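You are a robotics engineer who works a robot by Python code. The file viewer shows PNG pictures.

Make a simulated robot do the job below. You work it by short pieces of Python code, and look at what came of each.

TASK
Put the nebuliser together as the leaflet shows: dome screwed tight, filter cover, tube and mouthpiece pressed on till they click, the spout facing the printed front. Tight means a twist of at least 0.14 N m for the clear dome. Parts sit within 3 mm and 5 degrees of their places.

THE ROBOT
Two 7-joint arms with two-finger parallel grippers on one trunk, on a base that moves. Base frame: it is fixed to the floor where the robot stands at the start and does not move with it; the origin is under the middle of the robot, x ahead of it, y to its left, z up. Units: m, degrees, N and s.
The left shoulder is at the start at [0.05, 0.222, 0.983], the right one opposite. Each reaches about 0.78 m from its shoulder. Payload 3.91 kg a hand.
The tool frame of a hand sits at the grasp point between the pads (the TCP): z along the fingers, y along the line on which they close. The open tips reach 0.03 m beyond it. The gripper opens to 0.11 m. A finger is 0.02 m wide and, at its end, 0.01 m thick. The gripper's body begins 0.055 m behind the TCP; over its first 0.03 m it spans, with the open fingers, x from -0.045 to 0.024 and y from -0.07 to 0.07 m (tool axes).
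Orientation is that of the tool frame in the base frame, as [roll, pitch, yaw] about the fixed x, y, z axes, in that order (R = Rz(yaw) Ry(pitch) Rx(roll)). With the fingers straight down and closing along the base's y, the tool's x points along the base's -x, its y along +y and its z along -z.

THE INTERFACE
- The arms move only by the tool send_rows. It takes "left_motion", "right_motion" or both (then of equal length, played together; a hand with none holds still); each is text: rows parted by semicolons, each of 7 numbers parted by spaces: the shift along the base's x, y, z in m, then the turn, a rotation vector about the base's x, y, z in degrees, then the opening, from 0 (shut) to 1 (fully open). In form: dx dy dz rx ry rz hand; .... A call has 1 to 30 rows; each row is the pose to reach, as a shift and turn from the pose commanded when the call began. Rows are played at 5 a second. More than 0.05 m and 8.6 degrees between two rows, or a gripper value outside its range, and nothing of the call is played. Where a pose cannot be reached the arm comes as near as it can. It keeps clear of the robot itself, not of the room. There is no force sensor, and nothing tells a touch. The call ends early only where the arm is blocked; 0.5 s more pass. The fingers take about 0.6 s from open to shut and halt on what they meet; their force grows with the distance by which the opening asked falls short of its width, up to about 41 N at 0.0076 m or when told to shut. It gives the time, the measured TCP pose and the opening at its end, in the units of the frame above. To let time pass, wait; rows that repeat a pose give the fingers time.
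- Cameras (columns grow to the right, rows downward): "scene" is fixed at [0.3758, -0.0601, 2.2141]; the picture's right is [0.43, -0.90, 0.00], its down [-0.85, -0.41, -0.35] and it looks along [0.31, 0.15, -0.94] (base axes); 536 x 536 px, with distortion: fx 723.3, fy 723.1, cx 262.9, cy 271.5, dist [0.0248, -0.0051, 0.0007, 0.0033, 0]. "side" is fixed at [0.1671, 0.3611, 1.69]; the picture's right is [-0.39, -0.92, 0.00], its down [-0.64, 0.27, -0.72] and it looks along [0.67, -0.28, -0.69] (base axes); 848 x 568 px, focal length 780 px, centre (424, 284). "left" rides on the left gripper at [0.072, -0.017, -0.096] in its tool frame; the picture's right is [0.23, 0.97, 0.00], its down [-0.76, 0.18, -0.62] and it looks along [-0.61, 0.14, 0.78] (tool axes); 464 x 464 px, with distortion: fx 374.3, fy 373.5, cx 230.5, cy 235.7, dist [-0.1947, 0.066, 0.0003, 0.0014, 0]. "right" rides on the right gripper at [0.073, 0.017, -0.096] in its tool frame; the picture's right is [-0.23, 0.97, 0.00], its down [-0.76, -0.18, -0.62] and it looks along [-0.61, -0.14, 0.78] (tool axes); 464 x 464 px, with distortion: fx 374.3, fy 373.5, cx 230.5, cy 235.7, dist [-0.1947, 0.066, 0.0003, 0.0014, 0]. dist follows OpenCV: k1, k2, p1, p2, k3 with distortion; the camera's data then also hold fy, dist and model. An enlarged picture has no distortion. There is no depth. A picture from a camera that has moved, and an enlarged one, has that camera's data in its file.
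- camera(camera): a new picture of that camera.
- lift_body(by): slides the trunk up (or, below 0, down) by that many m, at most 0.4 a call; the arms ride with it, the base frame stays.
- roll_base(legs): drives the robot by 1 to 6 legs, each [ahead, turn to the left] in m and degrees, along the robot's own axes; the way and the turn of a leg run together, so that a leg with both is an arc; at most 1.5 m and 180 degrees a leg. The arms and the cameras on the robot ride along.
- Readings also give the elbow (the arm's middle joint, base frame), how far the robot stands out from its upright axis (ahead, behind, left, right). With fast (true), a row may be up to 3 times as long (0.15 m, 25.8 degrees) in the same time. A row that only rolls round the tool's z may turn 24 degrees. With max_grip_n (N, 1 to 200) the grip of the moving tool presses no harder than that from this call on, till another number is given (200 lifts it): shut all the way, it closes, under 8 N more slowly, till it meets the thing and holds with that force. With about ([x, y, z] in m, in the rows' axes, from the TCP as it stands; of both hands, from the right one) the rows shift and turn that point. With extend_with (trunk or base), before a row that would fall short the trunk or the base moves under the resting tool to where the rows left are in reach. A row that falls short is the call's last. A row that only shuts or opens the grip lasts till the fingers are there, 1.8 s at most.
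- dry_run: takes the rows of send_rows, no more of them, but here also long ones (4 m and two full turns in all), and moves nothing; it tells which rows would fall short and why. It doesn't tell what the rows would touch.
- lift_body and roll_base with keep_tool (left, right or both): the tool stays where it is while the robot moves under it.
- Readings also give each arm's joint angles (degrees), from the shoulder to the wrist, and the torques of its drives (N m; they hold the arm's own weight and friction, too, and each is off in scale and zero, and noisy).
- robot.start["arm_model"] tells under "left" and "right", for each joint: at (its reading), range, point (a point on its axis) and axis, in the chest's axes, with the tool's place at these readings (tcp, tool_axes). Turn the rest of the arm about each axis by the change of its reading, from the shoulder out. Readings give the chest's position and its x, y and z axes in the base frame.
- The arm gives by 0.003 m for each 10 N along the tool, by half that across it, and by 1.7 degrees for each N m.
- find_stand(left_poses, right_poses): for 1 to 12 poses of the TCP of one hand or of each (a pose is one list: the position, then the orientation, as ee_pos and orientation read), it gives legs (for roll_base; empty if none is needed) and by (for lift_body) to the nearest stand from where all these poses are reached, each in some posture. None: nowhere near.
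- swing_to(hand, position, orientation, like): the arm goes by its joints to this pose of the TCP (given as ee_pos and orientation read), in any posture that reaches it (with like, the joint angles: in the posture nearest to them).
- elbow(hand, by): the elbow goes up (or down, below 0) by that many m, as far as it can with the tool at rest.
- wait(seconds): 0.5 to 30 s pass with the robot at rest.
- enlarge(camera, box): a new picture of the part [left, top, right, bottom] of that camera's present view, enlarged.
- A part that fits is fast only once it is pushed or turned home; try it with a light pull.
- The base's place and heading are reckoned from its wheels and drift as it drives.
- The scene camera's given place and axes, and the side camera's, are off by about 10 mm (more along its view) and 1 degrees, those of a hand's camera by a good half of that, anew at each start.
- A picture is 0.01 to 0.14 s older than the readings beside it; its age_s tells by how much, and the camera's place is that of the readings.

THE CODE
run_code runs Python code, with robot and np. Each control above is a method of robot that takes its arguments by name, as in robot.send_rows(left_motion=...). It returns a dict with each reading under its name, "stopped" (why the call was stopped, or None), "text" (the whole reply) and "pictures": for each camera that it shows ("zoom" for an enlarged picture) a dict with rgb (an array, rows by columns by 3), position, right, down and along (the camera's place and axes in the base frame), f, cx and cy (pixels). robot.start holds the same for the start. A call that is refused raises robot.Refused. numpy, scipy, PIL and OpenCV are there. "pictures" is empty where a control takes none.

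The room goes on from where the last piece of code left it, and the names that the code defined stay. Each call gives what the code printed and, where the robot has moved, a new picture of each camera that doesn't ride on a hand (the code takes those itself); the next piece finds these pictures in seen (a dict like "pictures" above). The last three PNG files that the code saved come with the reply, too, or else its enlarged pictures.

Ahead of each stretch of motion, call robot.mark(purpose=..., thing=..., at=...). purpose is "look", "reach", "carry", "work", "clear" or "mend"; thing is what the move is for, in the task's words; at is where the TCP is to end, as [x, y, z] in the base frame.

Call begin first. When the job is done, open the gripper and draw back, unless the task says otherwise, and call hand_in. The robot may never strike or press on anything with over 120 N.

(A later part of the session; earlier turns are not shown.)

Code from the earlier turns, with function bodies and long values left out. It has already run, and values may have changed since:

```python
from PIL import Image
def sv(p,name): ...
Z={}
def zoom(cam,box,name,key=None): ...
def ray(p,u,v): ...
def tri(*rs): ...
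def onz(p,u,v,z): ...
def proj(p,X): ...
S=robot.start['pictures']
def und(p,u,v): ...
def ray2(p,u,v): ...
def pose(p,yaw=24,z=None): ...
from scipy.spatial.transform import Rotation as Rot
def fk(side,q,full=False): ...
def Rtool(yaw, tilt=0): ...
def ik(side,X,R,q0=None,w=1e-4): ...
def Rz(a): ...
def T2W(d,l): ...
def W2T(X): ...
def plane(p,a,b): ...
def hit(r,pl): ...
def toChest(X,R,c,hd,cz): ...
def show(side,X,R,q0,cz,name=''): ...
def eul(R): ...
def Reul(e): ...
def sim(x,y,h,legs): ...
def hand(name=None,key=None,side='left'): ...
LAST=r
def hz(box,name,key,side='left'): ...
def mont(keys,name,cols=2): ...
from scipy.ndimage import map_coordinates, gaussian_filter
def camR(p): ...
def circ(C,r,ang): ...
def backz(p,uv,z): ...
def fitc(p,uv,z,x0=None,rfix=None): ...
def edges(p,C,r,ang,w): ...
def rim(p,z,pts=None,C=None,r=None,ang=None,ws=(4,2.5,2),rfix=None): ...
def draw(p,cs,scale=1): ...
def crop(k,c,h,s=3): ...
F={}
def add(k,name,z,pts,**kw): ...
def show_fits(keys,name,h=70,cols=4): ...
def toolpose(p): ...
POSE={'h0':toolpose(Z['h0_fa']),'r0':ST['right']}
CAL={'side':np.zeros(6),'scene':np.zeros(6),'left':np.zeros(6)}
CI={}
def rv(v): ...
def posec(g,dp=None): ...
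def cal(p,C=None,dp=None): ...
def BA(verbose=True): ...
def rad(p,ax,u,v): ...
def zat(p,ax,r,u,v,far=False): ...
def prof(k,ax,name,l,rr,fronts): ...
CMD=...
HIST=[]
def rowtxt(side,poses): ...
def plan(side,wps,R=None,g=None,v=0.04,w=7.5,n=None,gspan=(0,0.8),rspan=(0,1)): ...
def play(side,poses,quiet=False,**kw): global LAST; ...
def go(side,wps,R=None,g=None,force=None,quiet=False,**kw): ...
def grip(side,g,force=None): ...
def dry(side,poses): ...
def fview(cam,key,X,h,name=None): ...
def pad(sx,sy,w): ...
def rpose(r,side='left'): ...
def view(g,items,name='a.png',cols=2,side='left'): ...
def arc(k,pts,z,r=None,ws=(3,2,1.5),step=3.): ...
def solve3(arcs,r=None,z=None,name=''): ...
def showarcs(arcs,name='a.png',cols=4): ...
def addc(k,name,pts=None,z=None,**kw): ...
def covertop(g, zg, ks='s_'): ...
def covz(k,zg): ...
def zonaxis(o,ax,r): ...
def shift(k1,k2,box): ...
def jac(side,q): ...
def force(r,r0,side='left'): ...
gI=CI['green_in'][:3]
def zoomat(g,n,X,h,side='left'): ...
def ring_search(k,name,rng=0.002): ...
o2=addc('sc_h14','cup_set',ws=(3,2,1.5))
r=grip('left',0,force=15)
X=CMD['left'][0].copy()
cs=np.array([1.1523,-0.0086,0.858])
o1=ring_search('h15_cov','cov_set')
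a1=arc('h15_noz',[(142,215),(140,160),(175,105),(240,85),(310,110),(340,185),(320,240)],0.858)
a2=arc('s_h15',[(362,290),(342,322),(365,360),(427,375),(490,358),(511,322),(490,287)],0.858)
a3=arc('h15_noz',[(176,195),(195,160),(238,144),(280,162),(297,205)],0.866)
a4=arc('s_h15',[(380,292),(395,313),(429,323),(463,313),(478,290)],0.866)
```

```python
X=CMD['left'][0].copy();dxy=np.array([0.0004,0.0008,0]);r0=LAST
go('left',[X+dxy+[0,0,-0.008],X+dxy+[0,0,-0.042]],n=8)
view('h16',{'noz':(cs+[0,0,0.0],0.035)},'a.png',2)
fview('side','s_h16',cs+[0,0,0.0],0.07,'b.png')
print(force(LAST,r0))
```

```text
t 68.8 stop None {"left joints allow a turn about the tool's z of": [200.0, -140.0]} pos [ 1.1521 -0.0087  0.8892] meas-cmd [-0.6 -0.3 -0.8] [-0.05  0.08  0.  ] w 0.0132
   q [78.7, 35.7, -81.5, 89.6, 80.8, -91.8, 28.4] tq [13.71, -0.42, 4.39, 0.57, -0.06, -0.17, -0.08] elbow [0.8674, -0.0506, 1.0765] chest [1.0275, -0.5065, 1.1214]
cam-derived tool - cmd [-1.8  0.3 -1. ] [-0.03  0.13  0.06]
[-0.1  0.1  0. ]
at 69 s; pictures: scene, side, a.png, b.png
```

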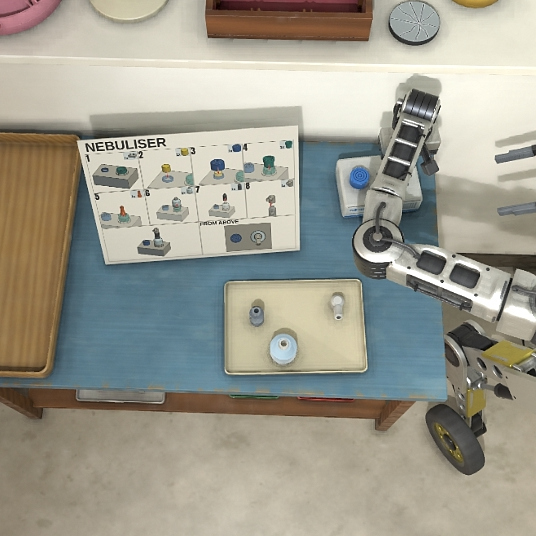

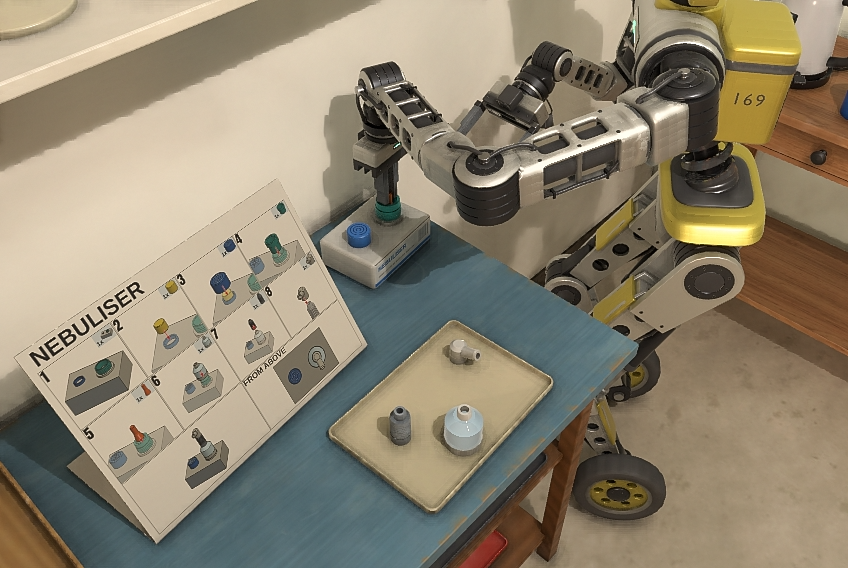

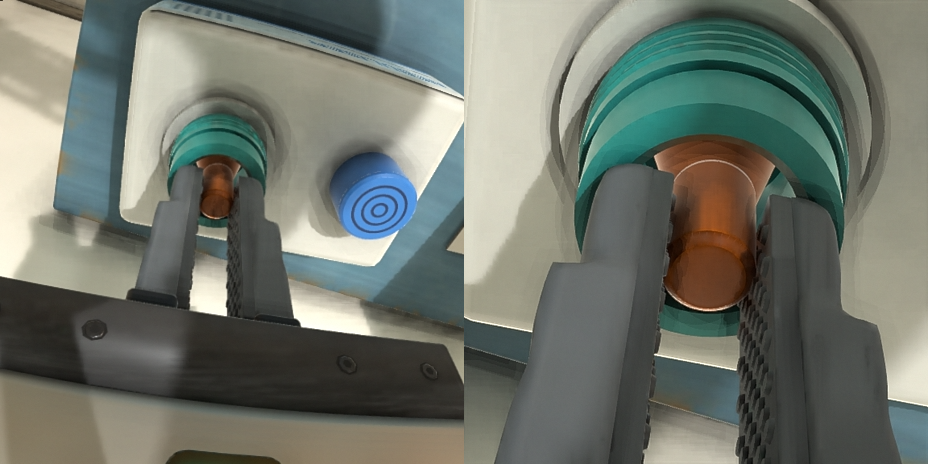

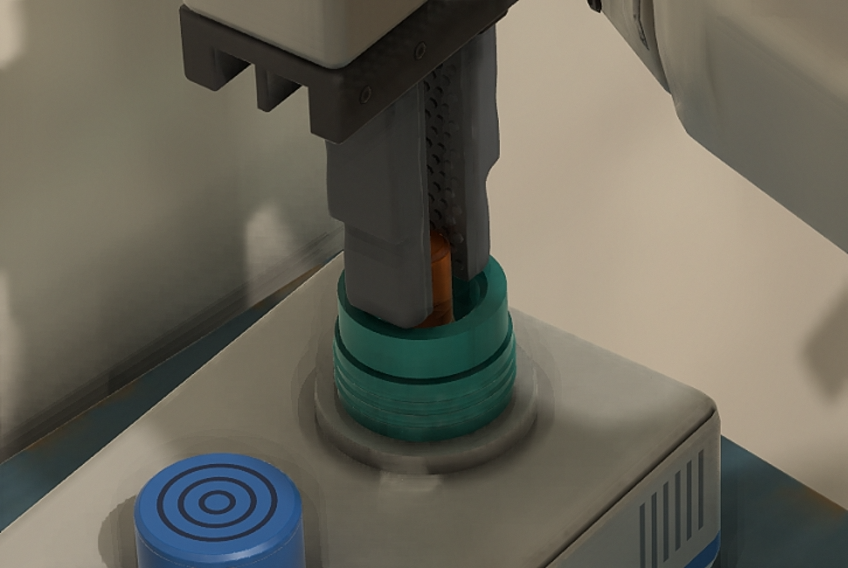

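```python
X=CMD['left'][0].copy()
robot.mark(purpose='clear',thing='orange nozzle',at=(X+[0,0,0.03]).tolist())
grip('left',0.026/0.11,force=200)
dm=CI['dome_in'][:3]
robot.mark(purpose='reach',thing='clear dome',at=[dm[0],dm[1],0.815])
go('left',[X+[0,0,0.024],[1.10,-0.003,0.925],[0.85,0.028,0.915],[0.725,0.043,0.90],[dm[0]+0.0005,dm[1]-0.0007,0.872]],Rtool(114),g=0.074/0.11,gspan=(0.15,0.8),rspan=(0.08,0.92))
view('h17',{'dome':(dm-[0,0,0.03],0.048),'top':(dm,0.014)},'a.png',3)
fview('side','s_h17',cs+[0,0,0.0],0.06,'b.png');fview('scene','sc_h17',cs+[0,0,0.0],0.09,'c.png');
```

```text
t 69.4 stop None {"left joints allow a turn about the tool's z of": [200.0, -140.0]} pos [ 1.152  -0.0087  0.8892] meas-cmd [-0.7 -0.3 -0.8] [-0.05  0.08  0.  ] w 0.026
   q [78.7, 35.8, -81.5, 89.6, 80.8, -91.8, 28.4] tq [13.53, -0.89, 4.36, 0.7, -0.03, -0.23, -0.07] elbow [0.8674, -0.0506, 1.0765] chest [1.0275, -0.5066, 1.1214]
t 73.3 stop None {"left joints allow a turn about the tool's z of": [220.0, -120.0]} pos [0.7079 0.0437 0.8723] meas-cmd [0.6 0.1 0.3] [-0.1  -0.26  0.1 ] w 0.0741
   q [65.1, 100.7, -81.1, 95.0, 93.5, -74.0, 50.7] tq [2.46, 3.58, 4.19, -0.9, -0.1, -0.14, -0.05] elbow [0.6008, -0.2129, 1.1409] chest [1.028, -0.5054, 1.1222]
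cam-derived tool - cmd [-0.2  1.4 -0.1] [ 0.03 -0.15  0.03]
at 73 s; pictures: scene, side, a.png, b.png, c.png
```

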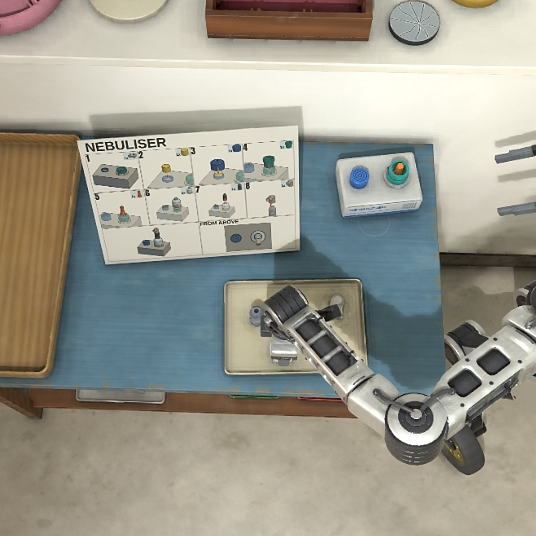

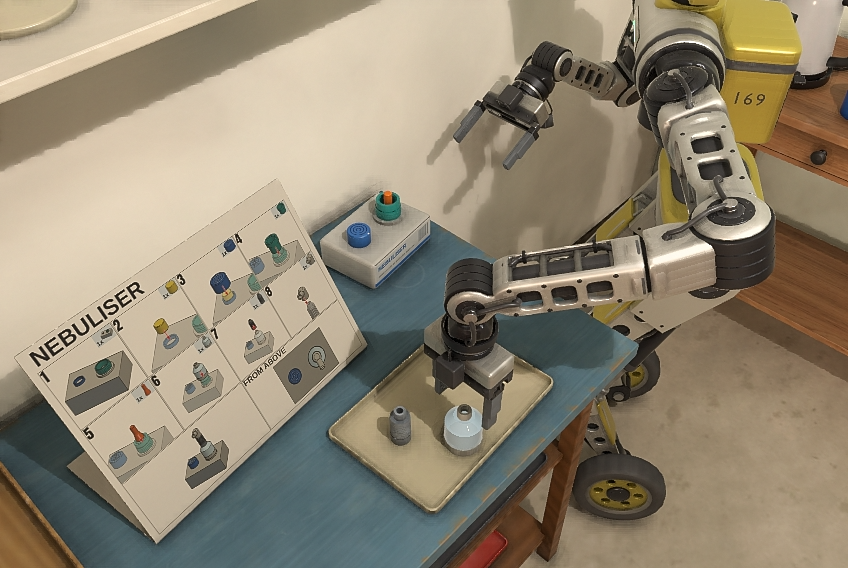

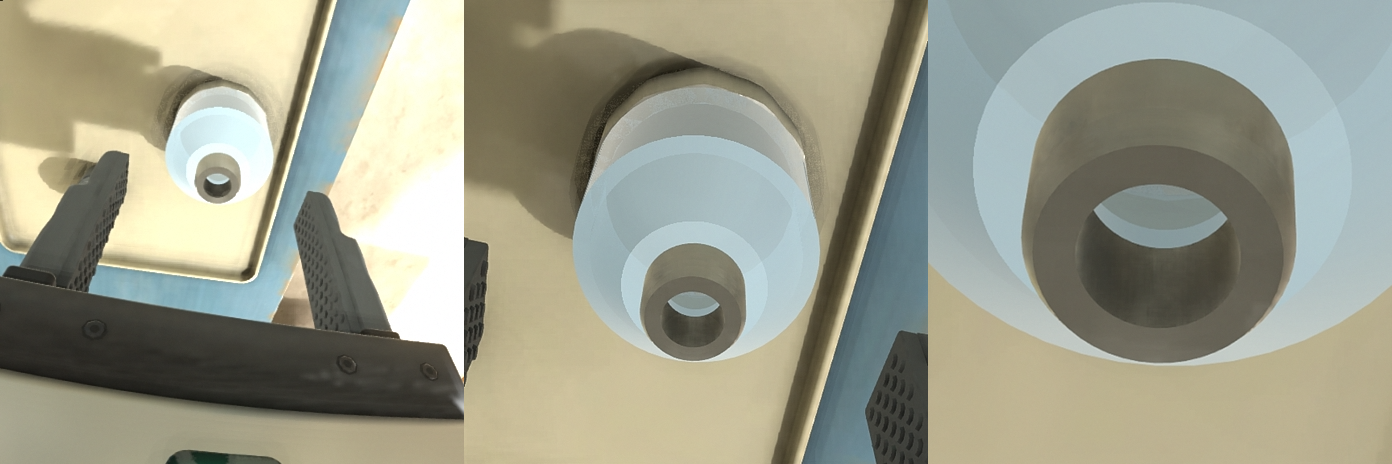

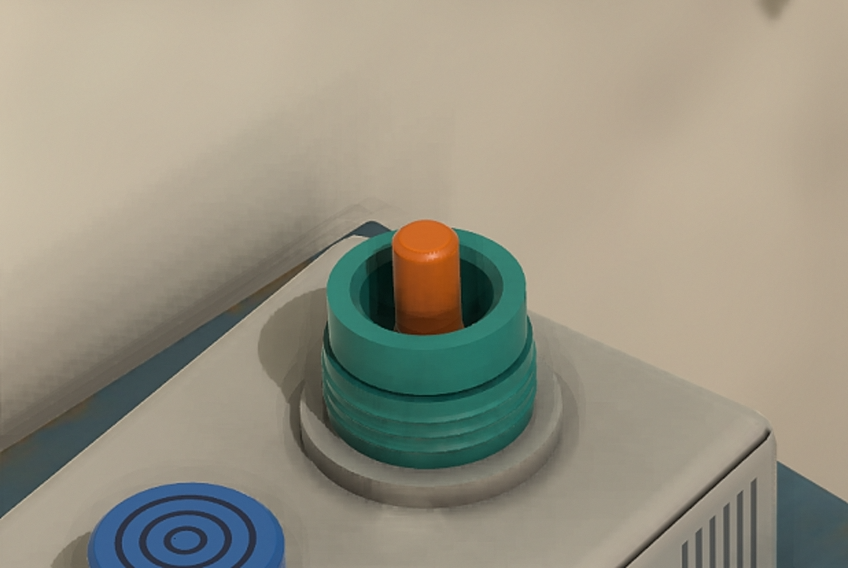

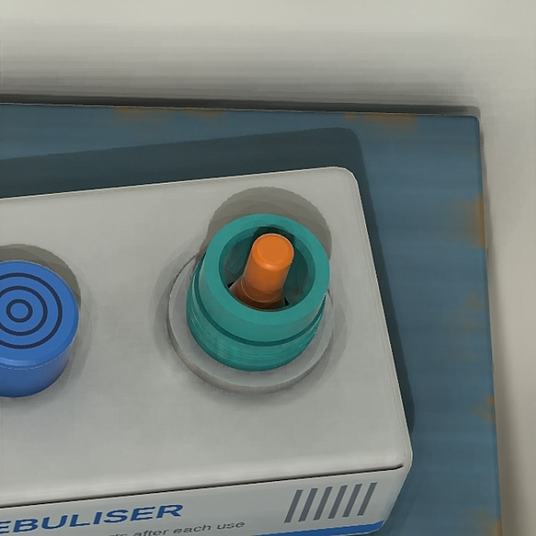

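```python
print('nozzle top',tri(ray(cal('s_h17'),426,236),ray(cal('sc_h17'),273,250)))
a1=addc('h17_top','dome_in',[(148,256),(312,258),(232,184),(230,328)],ws=(4,3,2))
a2=arc('h17_dome',[(109,245),(145,170),(230,135),(320,170),(356,248),(320,325),(232,361),(143,320)],0.808)
a3=arc('s_h17',[(301,415),(335,467),(432,492),(525,468),(561,412)],0.826,ws=(3,2))
a4=arc('s_h17',[(325,400),(355,448),(430,468),(505,447),(534,400)],0.826,ws=(3,2))
a5=arc('sc_h17',[(167,310),(190,362),(255,385),(315,360),(335,310)],0.826,ws=(3,2))
showarcs([a1,a2,a3,a4,a5],cols=5)
print('flange top',zonaxis(a3,CI['green_in'],a3['r']),a3['r'],'collar foot',zonaxis(a4,CI['green_in'],a4['r']),a4['r'])
solve3([a2],z=0.8086,name='shoulder')
print(POSE['h17'][0])
fv=robot.enlarge(camera='side',box=[520,170,660,300])['pictures']['zoom'];fv['cam']='side';Z['s_wall']=fv
def calS(cam):
    p=dict(S[cam]);p['cam']=cam;c=cal(p)
    if 'dist' in p: c['dist']=p['dist'];c['fy']=p['fy']
    return c
cS,cD=calS('scene'),calS('side')
pl=plane(cS,(441,253.5),(535,255))
for uv in [(531,278),(650,181)]:
    x=hit(ray2(cD,*uv),pl);print('skirting top',x,W2T(x))
pl=plane(cS,(441,266),(535,267.5))
for uv in [(545,289),(648,203)]:
    x=hit(ray2(cD,*uv),pl);print('skirting foot',x,W2T(x))
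x=onz(cal('sc_h17'),478,115,0.761);print('table back corner',W2T(x),'ring',W2T(CI['green_in'][:3]))
print('camera cube',tri(ray(cal('sc_rf'),168,235),ray2(cD,0,0))[0] if False else W2T(onz(cal('sc_rf'),234,228,1.10)),W2T(POSE['h0'][0]))
mont(['s_wall'],'b.png',1)
```

```text
nozzle top (array([ 1.1506, -0.0082,  0.8726]), [np.float64(0.00014961831101407036), np.float64(0.00014961831101418488)])
h17_top dome_in [0.7068 0.0448 0.8346] 12.47 76 0.019
flange top (np.float64(825.61), 0.32) 0.027530692107334765 collar foot (np.float64(827.32), 0.036) 0.02218240762678026
shoulder [706.9  44.6 808.6] D 53.87 rms 0.032
[0.7079 0.0437 0.8723]
skirting top [ 1.5606 -0.5811  0.0983] [ 0.5972 -0.6003]
skirting top [ 1.9284 -1.2622  0.0076] [ 0.6615 -1.3718]
skirting foot [ 1.611  -0.67   -0.0264] [ 0.6078 -0.702 ]
skirting foot [ 1.9672 -1.3131 -0.1359] [ 0.6767 -1.4339]
table back corner [ 0.5738 -0.0063] ring [0.4516 0.0885]
camera cube [ 0.3144 -0.0198] [0.3697 0.0578]
at 73 s; pictures: a.png, b.png
```

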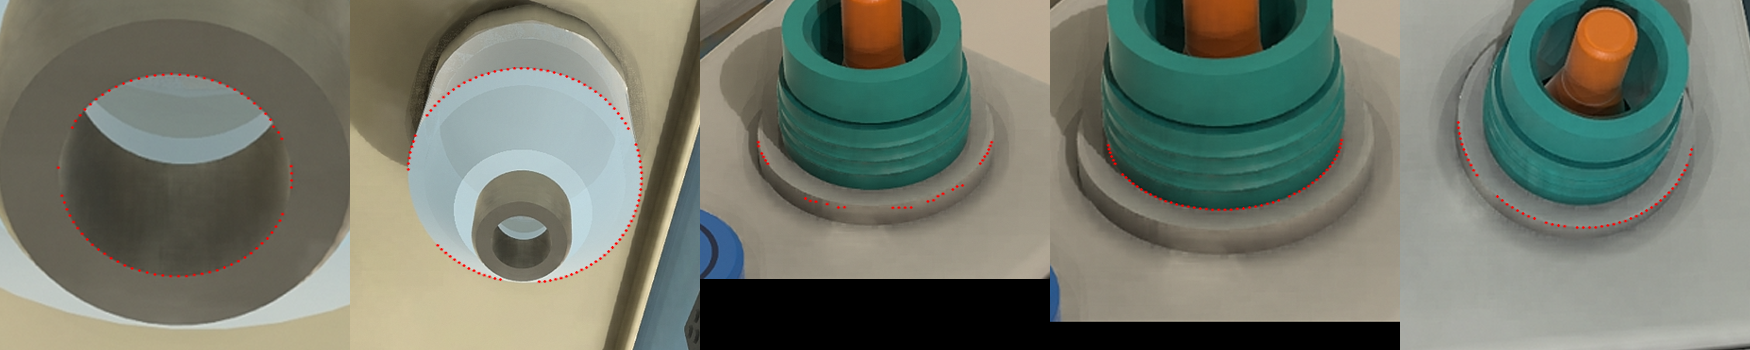

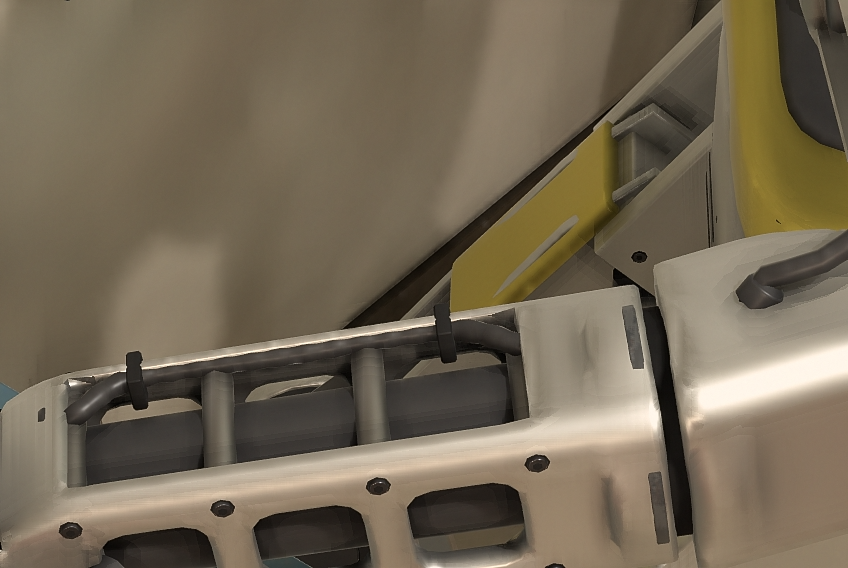

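```python
def play2(pl,pr,**kw):
    global LAST
    r=robot.send_rows(left_motion=rowtxt('left',pl),right_motion=rowtxt('right',pr),**kw);LAST=r
    print('t',r['clock'],'stop',r['stopped'],{k:r[k] for k in r if k not in robot.start and k!='pictures'})
    for side,poses in (('left',pl),('right',pr)):
        CMD[side]=[poses[-1][0].copy(),poses[-1][1].copy(),poses[-1][2]]
        X=np.array(r[side+'_ee_pos']);R=Reul(r[side+'_orientation']);er=np.degrees(Rot.from_matrix(R@CMD[side][1].T).as_rotvec())
        print(side,X,'meas-cmd',((X-CMD[side][0])*1e3).round(1),er.round(2),'w',r[side+'_grip_width'],'\n   q',r[side+'_joint angles'],'tq',r[side+'_joint torques'],'elbow',W2T(r[side+'_elbow']),r[side+'_elbow'][2])
    HIST.append(('left',CMD['left'][0].copy(),np.array(r['left_ee_pos']),None,r));return r
print('right cmd',CMD['right'][0],np.mean([h[4]['right_ee_pos'] for h in HIST],0),np.std([h[4]['right_ee_pos'] for h in HIST],0))
CMD['right'][0]=np.mean([h[4]['right_ee_pos'] for h in HIST],0);CMD['right'][1]=Rtool(112.55,60)
X=CMD['left'][0].copy()
go('left',[np.array([X[0]-0.0007,X[1]+0.0008,0.815])],g=0.068/0.11,v=0.025,quiet=True)
r=grip('left',0,force=12)
assert 0.05<r['left_grip_width']<0.057
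X=CMD['left'][0].copy();gI=CI['green_in'][:3]
HOLD=np.array([1.1435,-0.0822,0.8445])
pl=plan('left',[X+[0.001,0,0.04],[0.76,0.03,0.905],[0.95,0.0,0.948],[1.125,-0.008,0.948],np.array([gI[0]+0.0003,gI[1]-0.0003,0.932])],Rtool(166),rspan=(0.08,0.92))
pr=plan('right',[[1.165,-0.135,0.875],HOLD+[0,0,0.008]],Rtool(118,60),0.0,n=len(pl))
print(robot.dry_run(left_motion=rowtxt('left',pl),right_motion=rowtxt('right',pr))['text'])
```

```text
right cmd [ 1.2042 -0.2275  0.8912] [ 1.2041 -0.2268  0.8912] [0.0002 0.0005 0.0002]
t 74.4 stop None {"left joints allow a turn about the tool's z of": [220.0, -120.0]} pos [0.706  0.0443 0.8155] meas-cmd [-0.6 -0.1  0.5] [-0.19 -0.3   0.1 ] w 0.0677
t 75.8 stop None {"left joints allow a turn about the tool's z of": [220.0, -120.0]} pos [0.7049 0.0441 0.8156] meas-cmd [-1.7 -0.3  0.6] [-0.1  -0.26  0.1 ] w 0.053
   q [60.4, 97.1, -86.7, 91.7, 93.3, -63.8, 50.3] tq [2.92, 4.96, 4.01, -0.92, 0.0, -0.18, -0.08] elbow [0.6087, -0.196, 1.1323] chest [1.0281, -0.5055, 1.1222]
every row is in reach
at 76 s; pictures: scene, side
```

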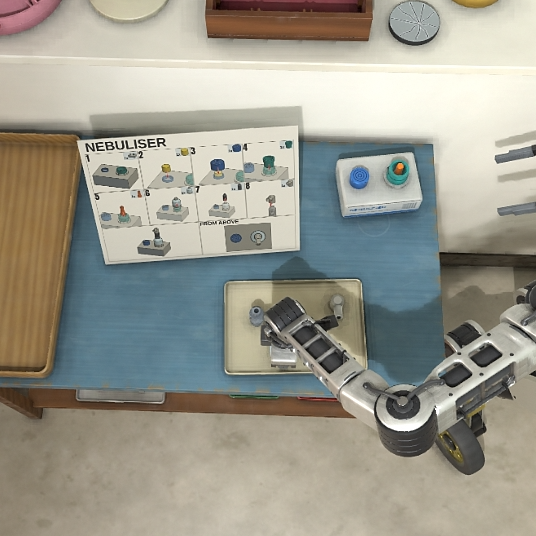

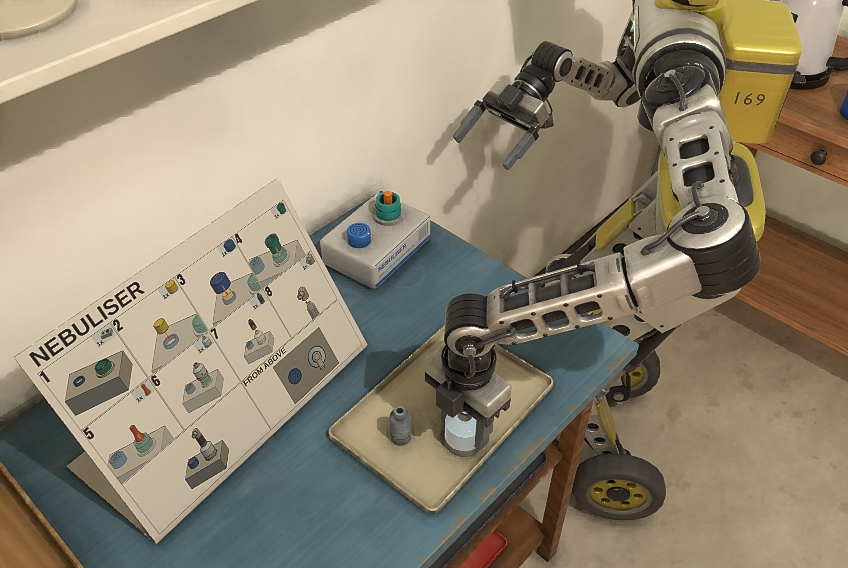

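```python
robot.mark(purpose='carry',thing='clear dome',at=[gI[0],gI[1],0.885])
r=play2(pl,pr)
view('h18',{'dome':(gI+[0,0,0.055],0.05),'top':(gI+[0,0,0.107],0.014)},'a.png',3)
fview('side','s_h18',gI+[0,0,0.04],0.085,'b.png')
p=hand('c.png','r18',side='right')
```

```text
t 79.8 stop None {"left joints allow a turn about the tool's z of": [330.0, -10.0], "right joints allow a turn about the tool's z of": [30.0, -320.0]}
left [ 1.1514 -0.0094  0.9323] meas-cmd [-0.3 -1.   0.3] [ 0.19 -0.05 -0.  ] w 0.053 
   q [81.1, 35.7, -77.3, 90.4, 82.7, -97.4, 161.8] tq [13.47, -0.83, 4.3, 0.34, -0.08, -0.09, -0.15] elbow [0.176  0.1641] 1.084
right [ 1.1445 -0.0833  0.8523] meas-cmd [ 1.  -1.1 -0.2] [0.15 0.14 0.29] w 0.0001 
   q [20.9, 3.8, -47.2, 102.9, 27.9, -53.9, -9.0] tq [8.61, -4.38, 1.76, 5.7, 0.12, 0.91, -0.04] elbow [ 0.407  -0.4139] 0.8472
cam-derived tool - cmd [-0.3  0.7  0.3] [-0.   -0.   -0.05]
at 80 s; pictures: scene, side, a.png, b.png, c.png
```

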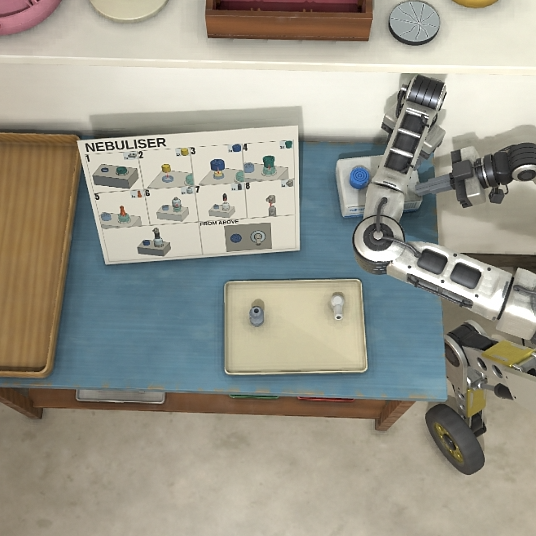

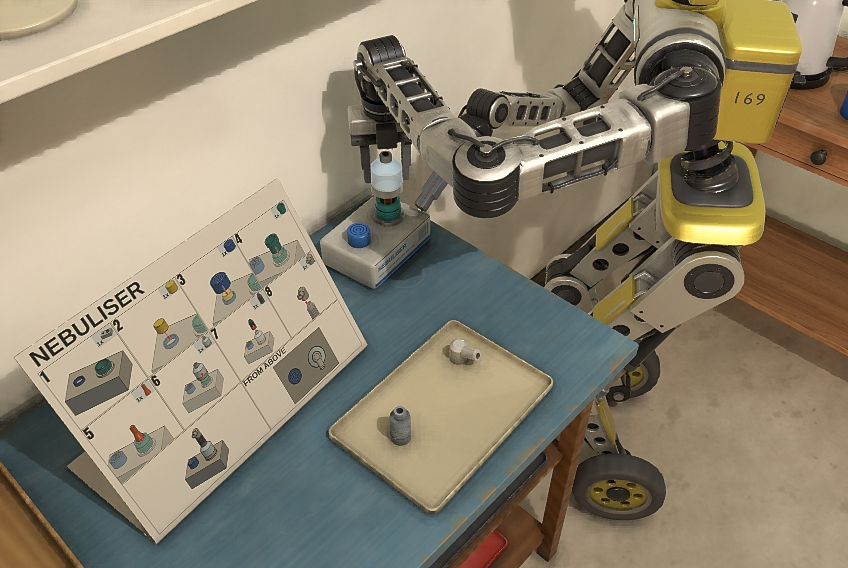

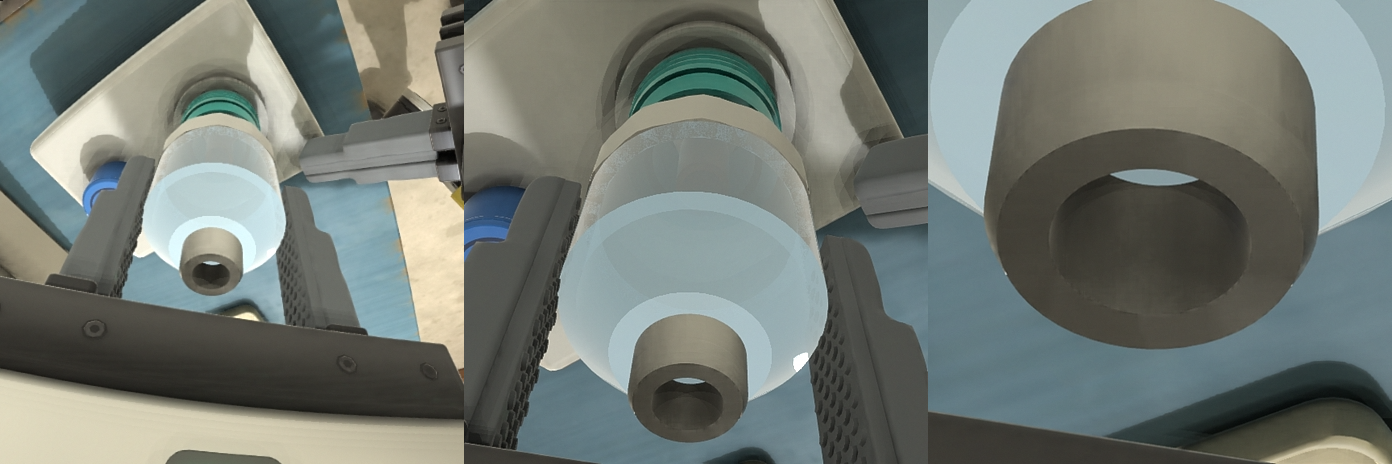

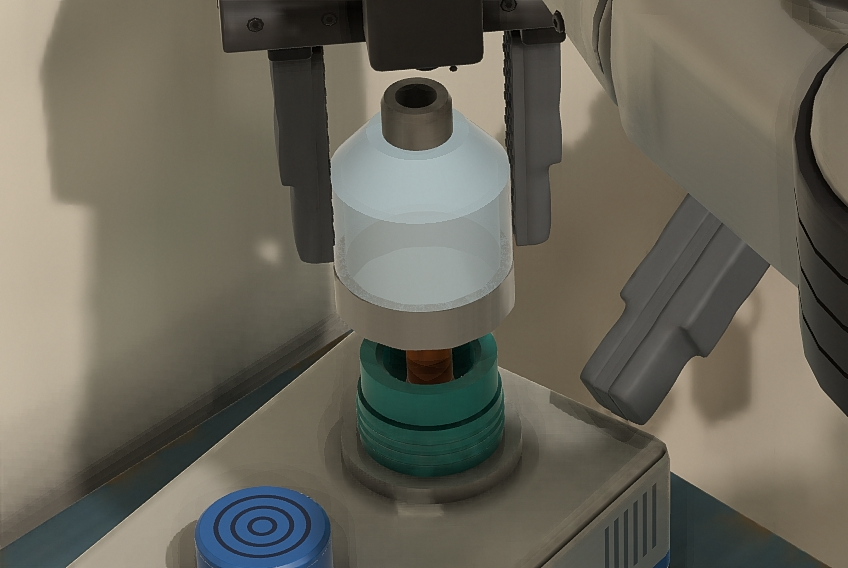

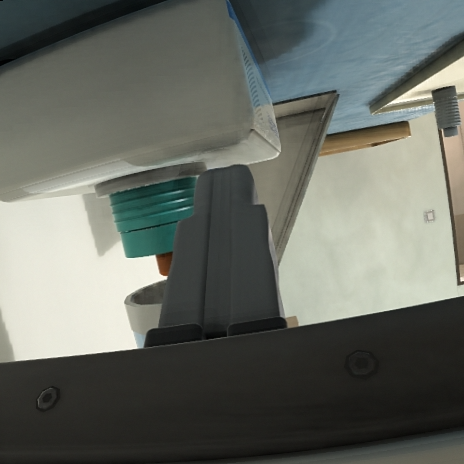

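```python
zoomat('h18','col',gI+[0,0,-0.005],0.035)
fview('side','s_h18b',gI+[0,0,0.07],0.055)
a1=arc('h18_top',[(121,240),(150,192),(222,171),(295,197),(322,247),(290,296),(220,315),(150,292),(122,248)],0.951,ws=(4,3,2))
a2=arc('s_h18',[(395,96),(403,87),(416,84),(430,88),(437,95),(430,104),(416,107),(402,104)],0.951,ws=(2,1.5))
a3=arc('h18_dome',[(101,265),(140,215),(230,191),(320,220),(360,280)],0.925)
a4=arc('s_h18',[(333,175),(360,210),(420,223),(480,206),(509,168)],0.925)
a5=arc('h18_dome',[(146,330),(170,303),(228,292),(285,310),(307,345)],0.94)
a6=arc('s_h18',[(367,132),(385,154),(418,161),(450,152),(468,130)],0.94)
a7=arc('h18_dome',[(135,160),(180,112),(242,96),(300,115),(340,170)],0.88)
a8=arc('s_h18',[(338,308),(370,340),(424,351),(480,337),(513,303)],0.88)
showarcs([a1,a2,a3,a4,a5,a6,a7,a8]);mont(['h18_col'],'b.png',1)
for n,aa in (('top',[a1,a2]),('shoulder',[a3,a4]),('cone top',[a5,a6]),('bottom',[a7,a8])): solve3(aa,name=n)
print(POSE['h18'][0])
```

```text
top [1151.3   -8.1  952.4] D 12.21 rms 0.596
shoulder [1151.3   -8.2  925.8] D 52.48 rms 0.486
cone top [1151.1   -8.   940.6] D 30.45 rms 0.567
bottom [1151.1   -8.3  880. ] D 53.72 rms 0.533
[ 1.1514 -0.0094  0.9323]
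at 80 s; pictures: a.png, b.png
```

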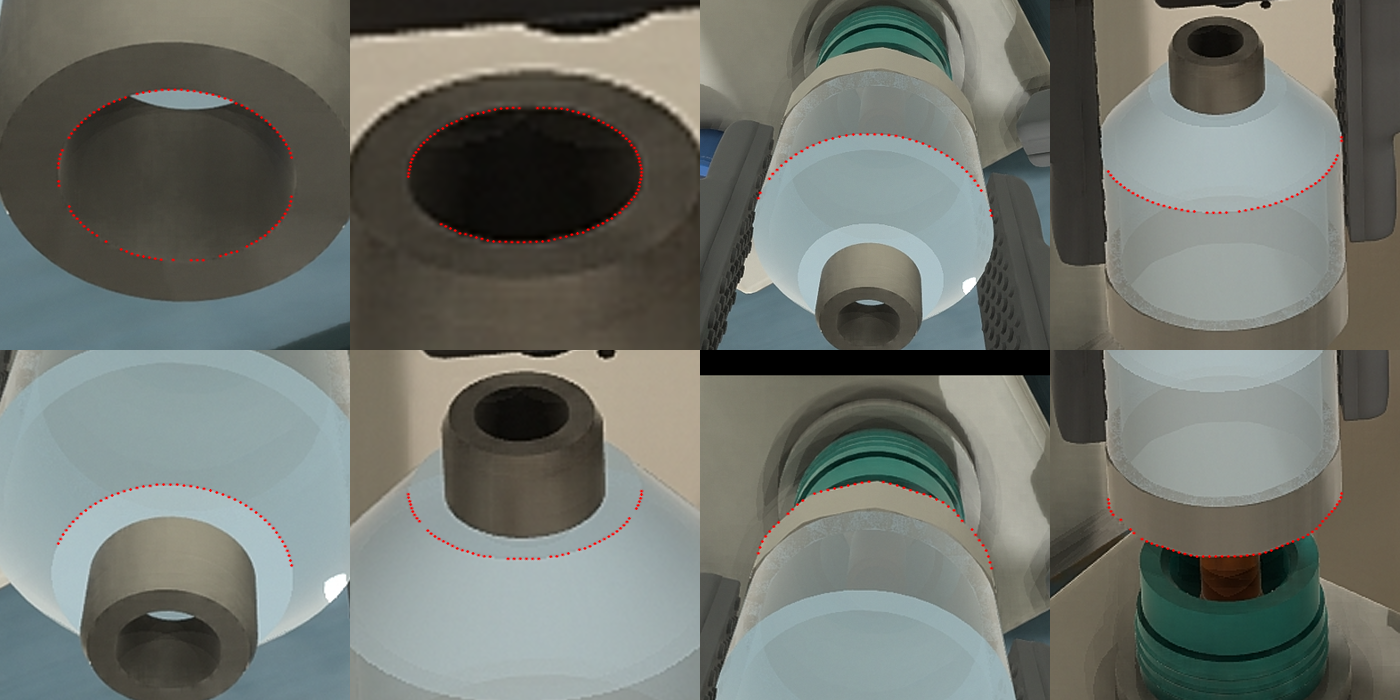

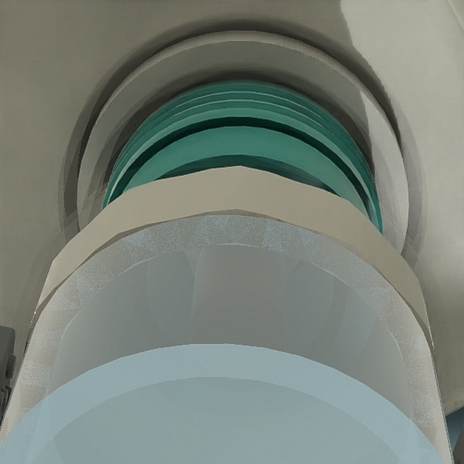

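```python
a9=arc('h18_col',[(135,180),(175,142),(243,126),(310,143),(355,190)],0.846)
a10=arc('s_h17',[(331,345),(365,382),(428,395),(490,382),(526,342)],0.846)
a11=arc('sc_h17',[(199,285),(215,322),(262,339),(305,323),(324,290)],0.846)
for n,aa in (('d18t',[a1,a2]),('d18s',[a3,a4]),('d18c',[a5,a6]),('cupfl',[a9,a10,a11])):
    for a in aa: F[(a['k'],n)]=a
BA(False);showarcs([a9,a10,a11])
for n,aa in (('top',[a1,a2]),('shoulder',[a3,a4]),('cone top',[a5,a6]),('bottom',[a7,a8]),('cup flange',[a9,a10,a11])): solve3(aa,name=n)
print(posec('h18')[0],CMD['left'][0],CI['green_in'],CI['cup_set'])
```

```text
top [1151.6   -8.1  952.2] D 12.25 rms 0.037
shoulder [1151.4   -8.1  926.3] D 53.4 rms 0.05
cone top [1151.5   -8.1  940.3] D 29.94 rms 0.042
bottom [1151.1   -8.1  880.6] D 54.65 rms 0.194
cup flange [1151.5   -8.4  846.4] D 41.92 rms 0.032
[ 1.1517 -0.0083  0.9319] [ 1.1517 -0.0084  0.932 ] [ 1.1512 -0.0083  0.8446  0.0184] [ 1.1519 -0.0086  0.8584  0.021 ]
at 80 s; pictures: a.png
```

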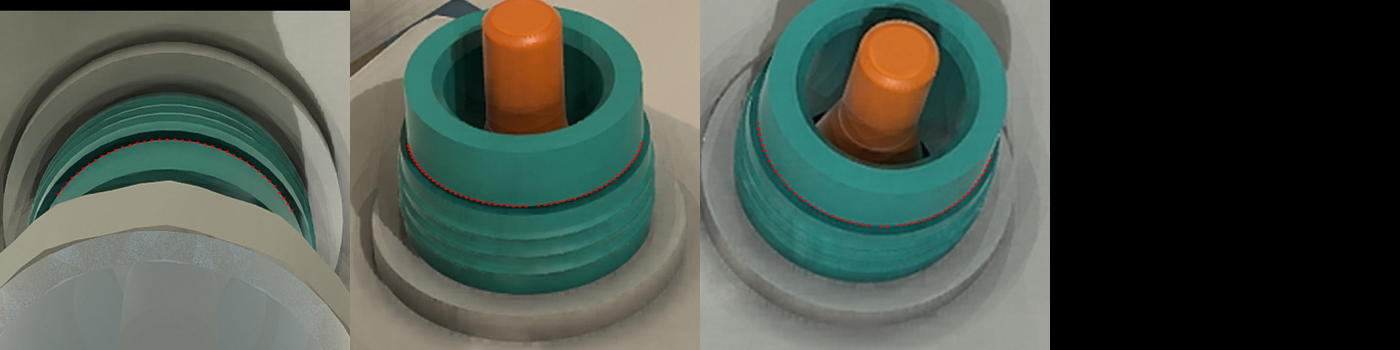

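```python
X18=CMD['left'][0].copy();R18=LAST
robot.mark(purpose='work',thing='clear dome',at=[gI[0],gI[1],0.879])
hh=np.array([np.cos(np.radians(118)),np.sin(np.radians(118)),0])
pl=plan('left',[X18+[-0.0001,-0.0002,-0.042]],n=8)
pr=plan('right',[HOLD+0.002*hh+[0,0,0.003],HOLD+0.002*hh+[0,0,-0.004]],n=8)
r=play2(pl,pr);print('F left',force(r,R18),'F right',force(r,R18,'right'))
def domez(key,zg,name=None):
    fview('side',key,gI+[0,0,0.025],0.075,name);c=cal(key)
    best=None
    for z in np.arange(zg-0.006,zg+0.0061,0.0005):
        an=np.arange(110,210,4.);s=lambda rr:map_coordinates(c['_g'][...,2],proj(c,circ(np.r_[gI[:2],z],rr,an))[:,::-1].T-.5,order=1,mode='nearest')
        sc=np.mean(s(0.0262)-s(0.0275))
        if best is None or sc>best[0]: best=(sc,z)
    o=rim(c,best[1],C=np.r_[gI[:2],best[1]],r=0.0268,ang=np.arange(100,220,3.),ws=(3,2),rfix=0.0268);o['k']=key
    z,e=zonaxis(o,gI,0.0268);print(key,'dome bottom',round(z-45.6,2),'rms',e,'free centre',((o['C'][:2]-gI[:2])*1e3).round(1));return o
gI=CI['green_in'][:3].copy()
o=domez('s_h19',0.9263-0.042,'b.png');showarcs([o]);p=hand('c.png','r19',side='right')
```

```text
t 81.6 stop None {"left joints allow a turn about the tool's z of": [330.0, -10.0], "right joints allow a turn about the tool's z of": [30.0, -320.0]}
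left [ 1.1514 -0.0089  0.8907] meas-cmd [-0.2 -0.3  0.7] [ 0.17 -0.15  0.  ] w 0.053 
   q [76.6, 35.7, -78.9, 89.9, 79.1, -93.1, 161.1] tq [13.72, -0.07, 4.43, 1.13, -0.06, -0.15, -0.07] elbow [0.1737 0.1625] 1.0706
right [ 1.1425 -0.08    0.8448] meas-cmd [-0.1  0.4  4.3] [1.04 0.39 0.24] w 0.0001 
   q [20.5, 3.7, -47.6, 101.2, 28.0, -51.2, -9.9] tq [4.5, -0.7, 0.23, 2.21, -0.1, -0.61, -0.03] elbow [ 0.4053 -0.414 ] 0.846
F left [-0.7  0.2  1. ] F right [-1.1 -1.1 -8.8]
s_h19 dome bottom 838.2 rms 0.063 free centre [-0.  -0.1]
at 82 s; pictures: scene, side, b.png, a.png, c.png
```

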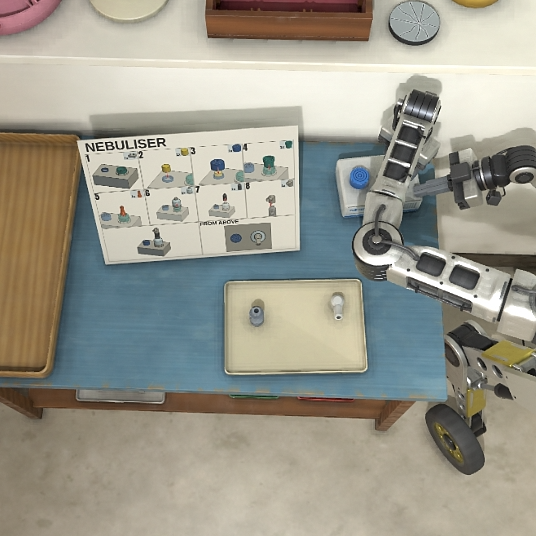

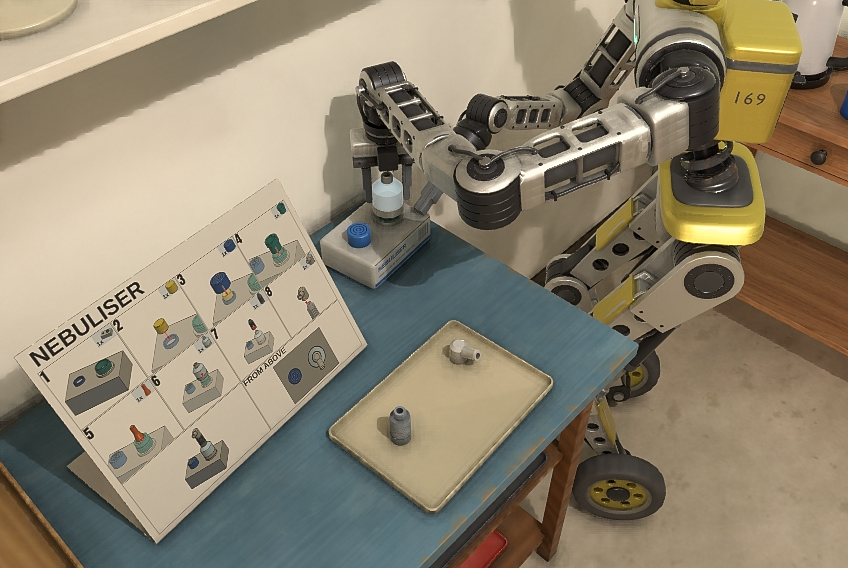

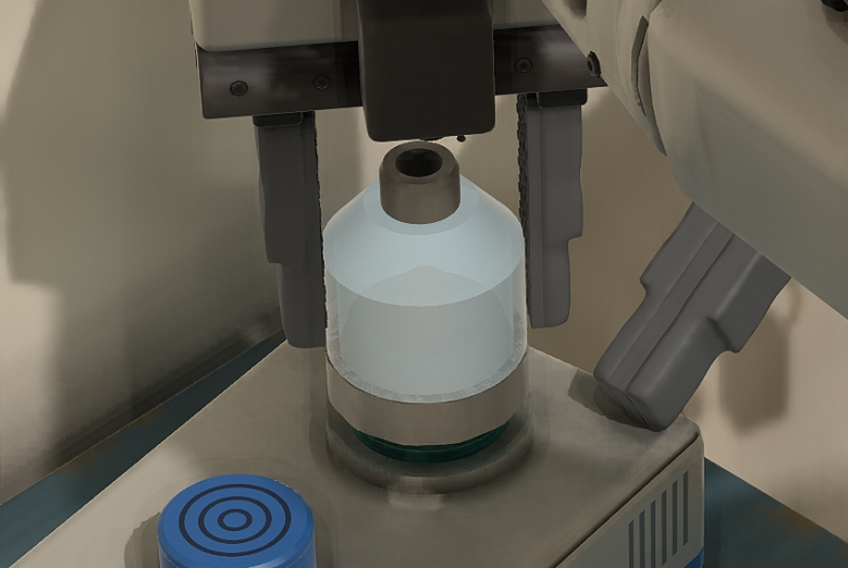

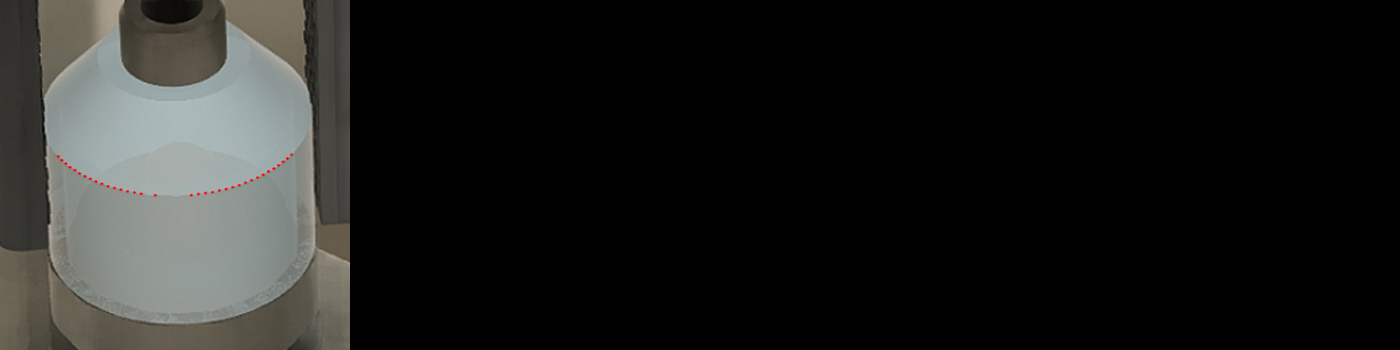

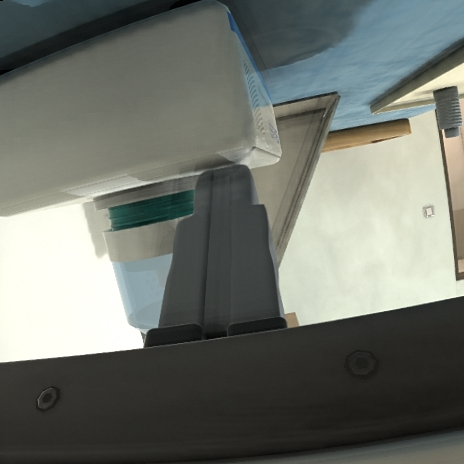

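```python
X19=CMD['left'][0].copy();R19=LAST
r=go('left',[X19+[0,0,-0.0085]],n=4);print('F left',force(r,R19),'F right',force(r,R18,'right'))
o=domez('s_h20',0.8838-0.006,'b.png');showarcs([o])
def rz(name,box=[75,165,215,305]):
    q=robot.enlarge(camera='right',box=box)['pictures']['zoom'];Image.fromarray(q['rgb'][::-1,::-1]).save(name);return q
Z['r20']=rz('c.png')
```

```text
t 82.5 stop None {"left joints allow a turn about the tool's z of": [330.0, -10.0]} pos [ 1.1515 -0.0096  0.8862] meas-cmd [-0.1 -1.   4.7] [ 0.19 -0.05 -0.  ] w 0.053
   q [77.4, 35.7, -80.5, 89.6, 79.7, -91.9, 161.2] tq [9.69, -1.47, 2.94, 0.16, -0.05, 0.13, -0.13] elbow [0.865, -0.0516, 1.0683] chest [1.0276, -0.507, 1.1196]
F left [ 1.2 -1.5 -7.1] F right [ 0.3  0.7 -9.1]
s_h20 dome bottom 834.09 rms 0.056 free centre [-0.2 -0. ]
at 83 s; pictures: scene, side, b.png, a.png, c.png
```

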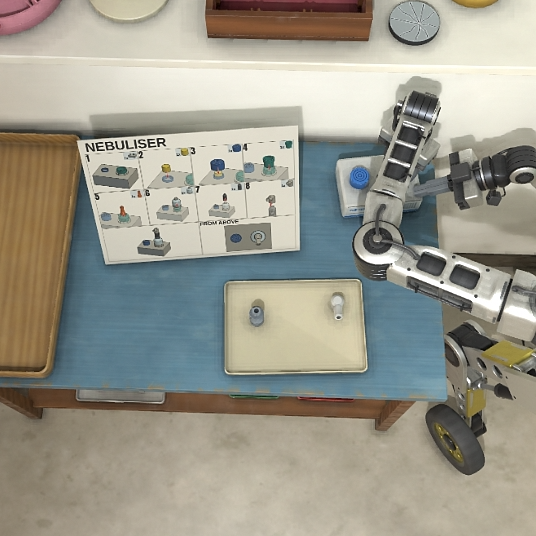

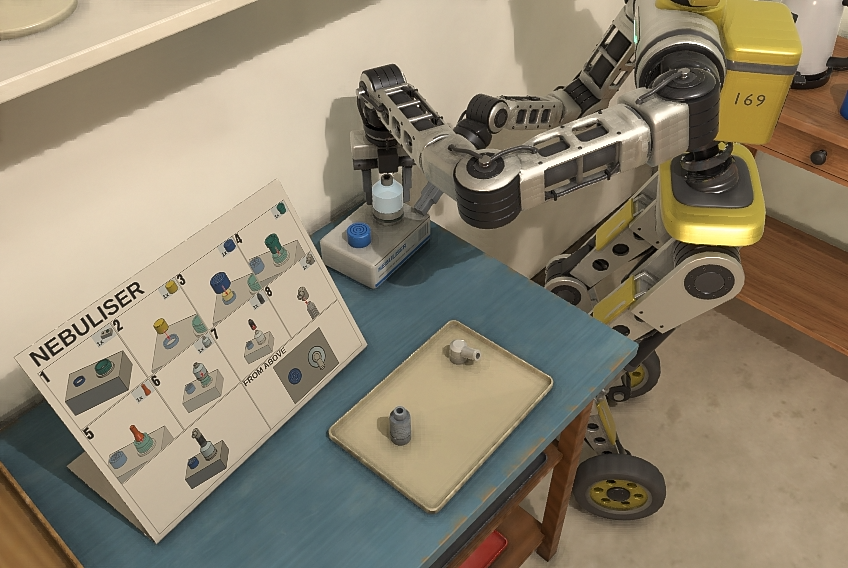

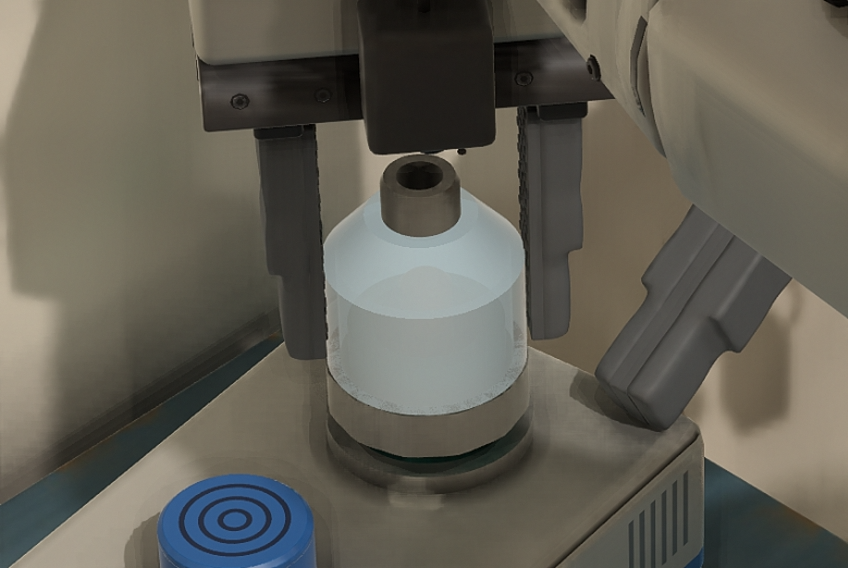

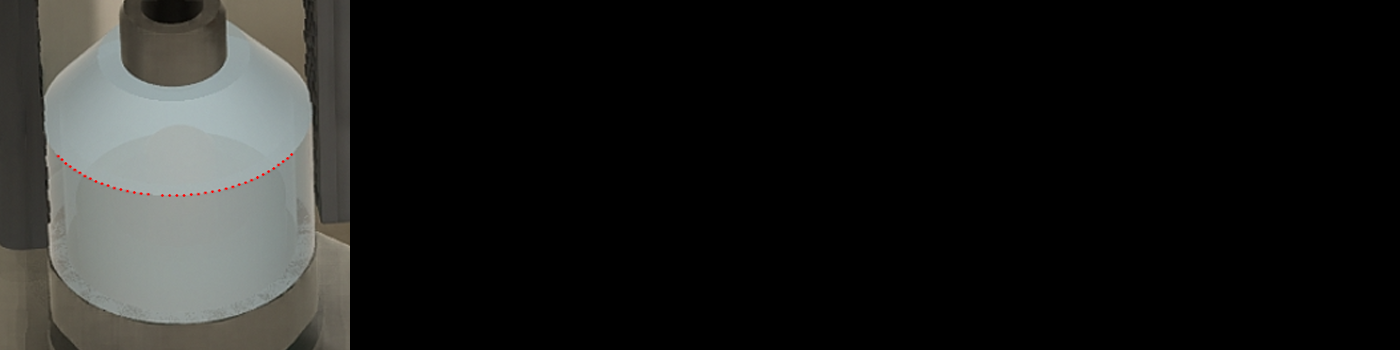

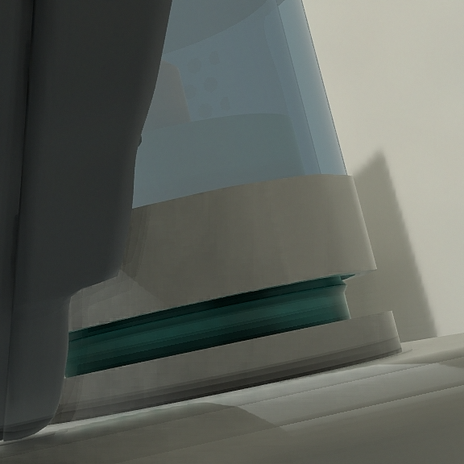

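```python
HD=166.
def turn(by,step=15,dz=0,hold=0,**kw):
    global HD
    X,R,g=CMD['left'];n=int(np.ceil(abs(by)/step))+1
    wv=np.r_[0.5,np.ones(n-2),0.5] if n>2 else np.ones(n);u=np.cumsum(wv)/wv.sum()
    ps=[(X+[0,0,dz*a],Rtool(HD-by*a),g) for a in u];HD-=by
    r=play('left',ps+[ps[-1]]*hold,**kw);print('HD',HD,'F left',force(r,R19));return r
r=turn(165)
o=domez('s_h21',0.8797-0.002,'b.png');showarcs([o]);Z['r21']=rz('c.png')
print('unit',shift('s_h20','s_h21',(170,480,310,550)))
```

```text
t 85.3 stop None {"left joints allow a turn about the tool's z of": [160.0, -170.0]} pos [ 1.1509 -0.0093  0.8839] meas-cmd [-0.7 -0.7  2.4] [-0.1 -0.   0.4] w 0.053
   q [81.6, 36.2, -86.7, 89.5, 83.4, -88.3, -3.1] tq [12.58, -1.42, 4.07, 0.21, -0.18, 0.41, -0.17] elbow [0.8671, -0.0491, 1.0832] chest [1.0275, -0.5068, 1.1191]
HD 1.0 F left [ 2.7 -2.  -3.6]
s_h21 dome bottom 832.34 rms 0.044 free centre [-0.3  0.1]
unit (-0.03, -0.03, 0.98)
at 85 s; pictures: scene, side, b.png, a.png, c.png
```

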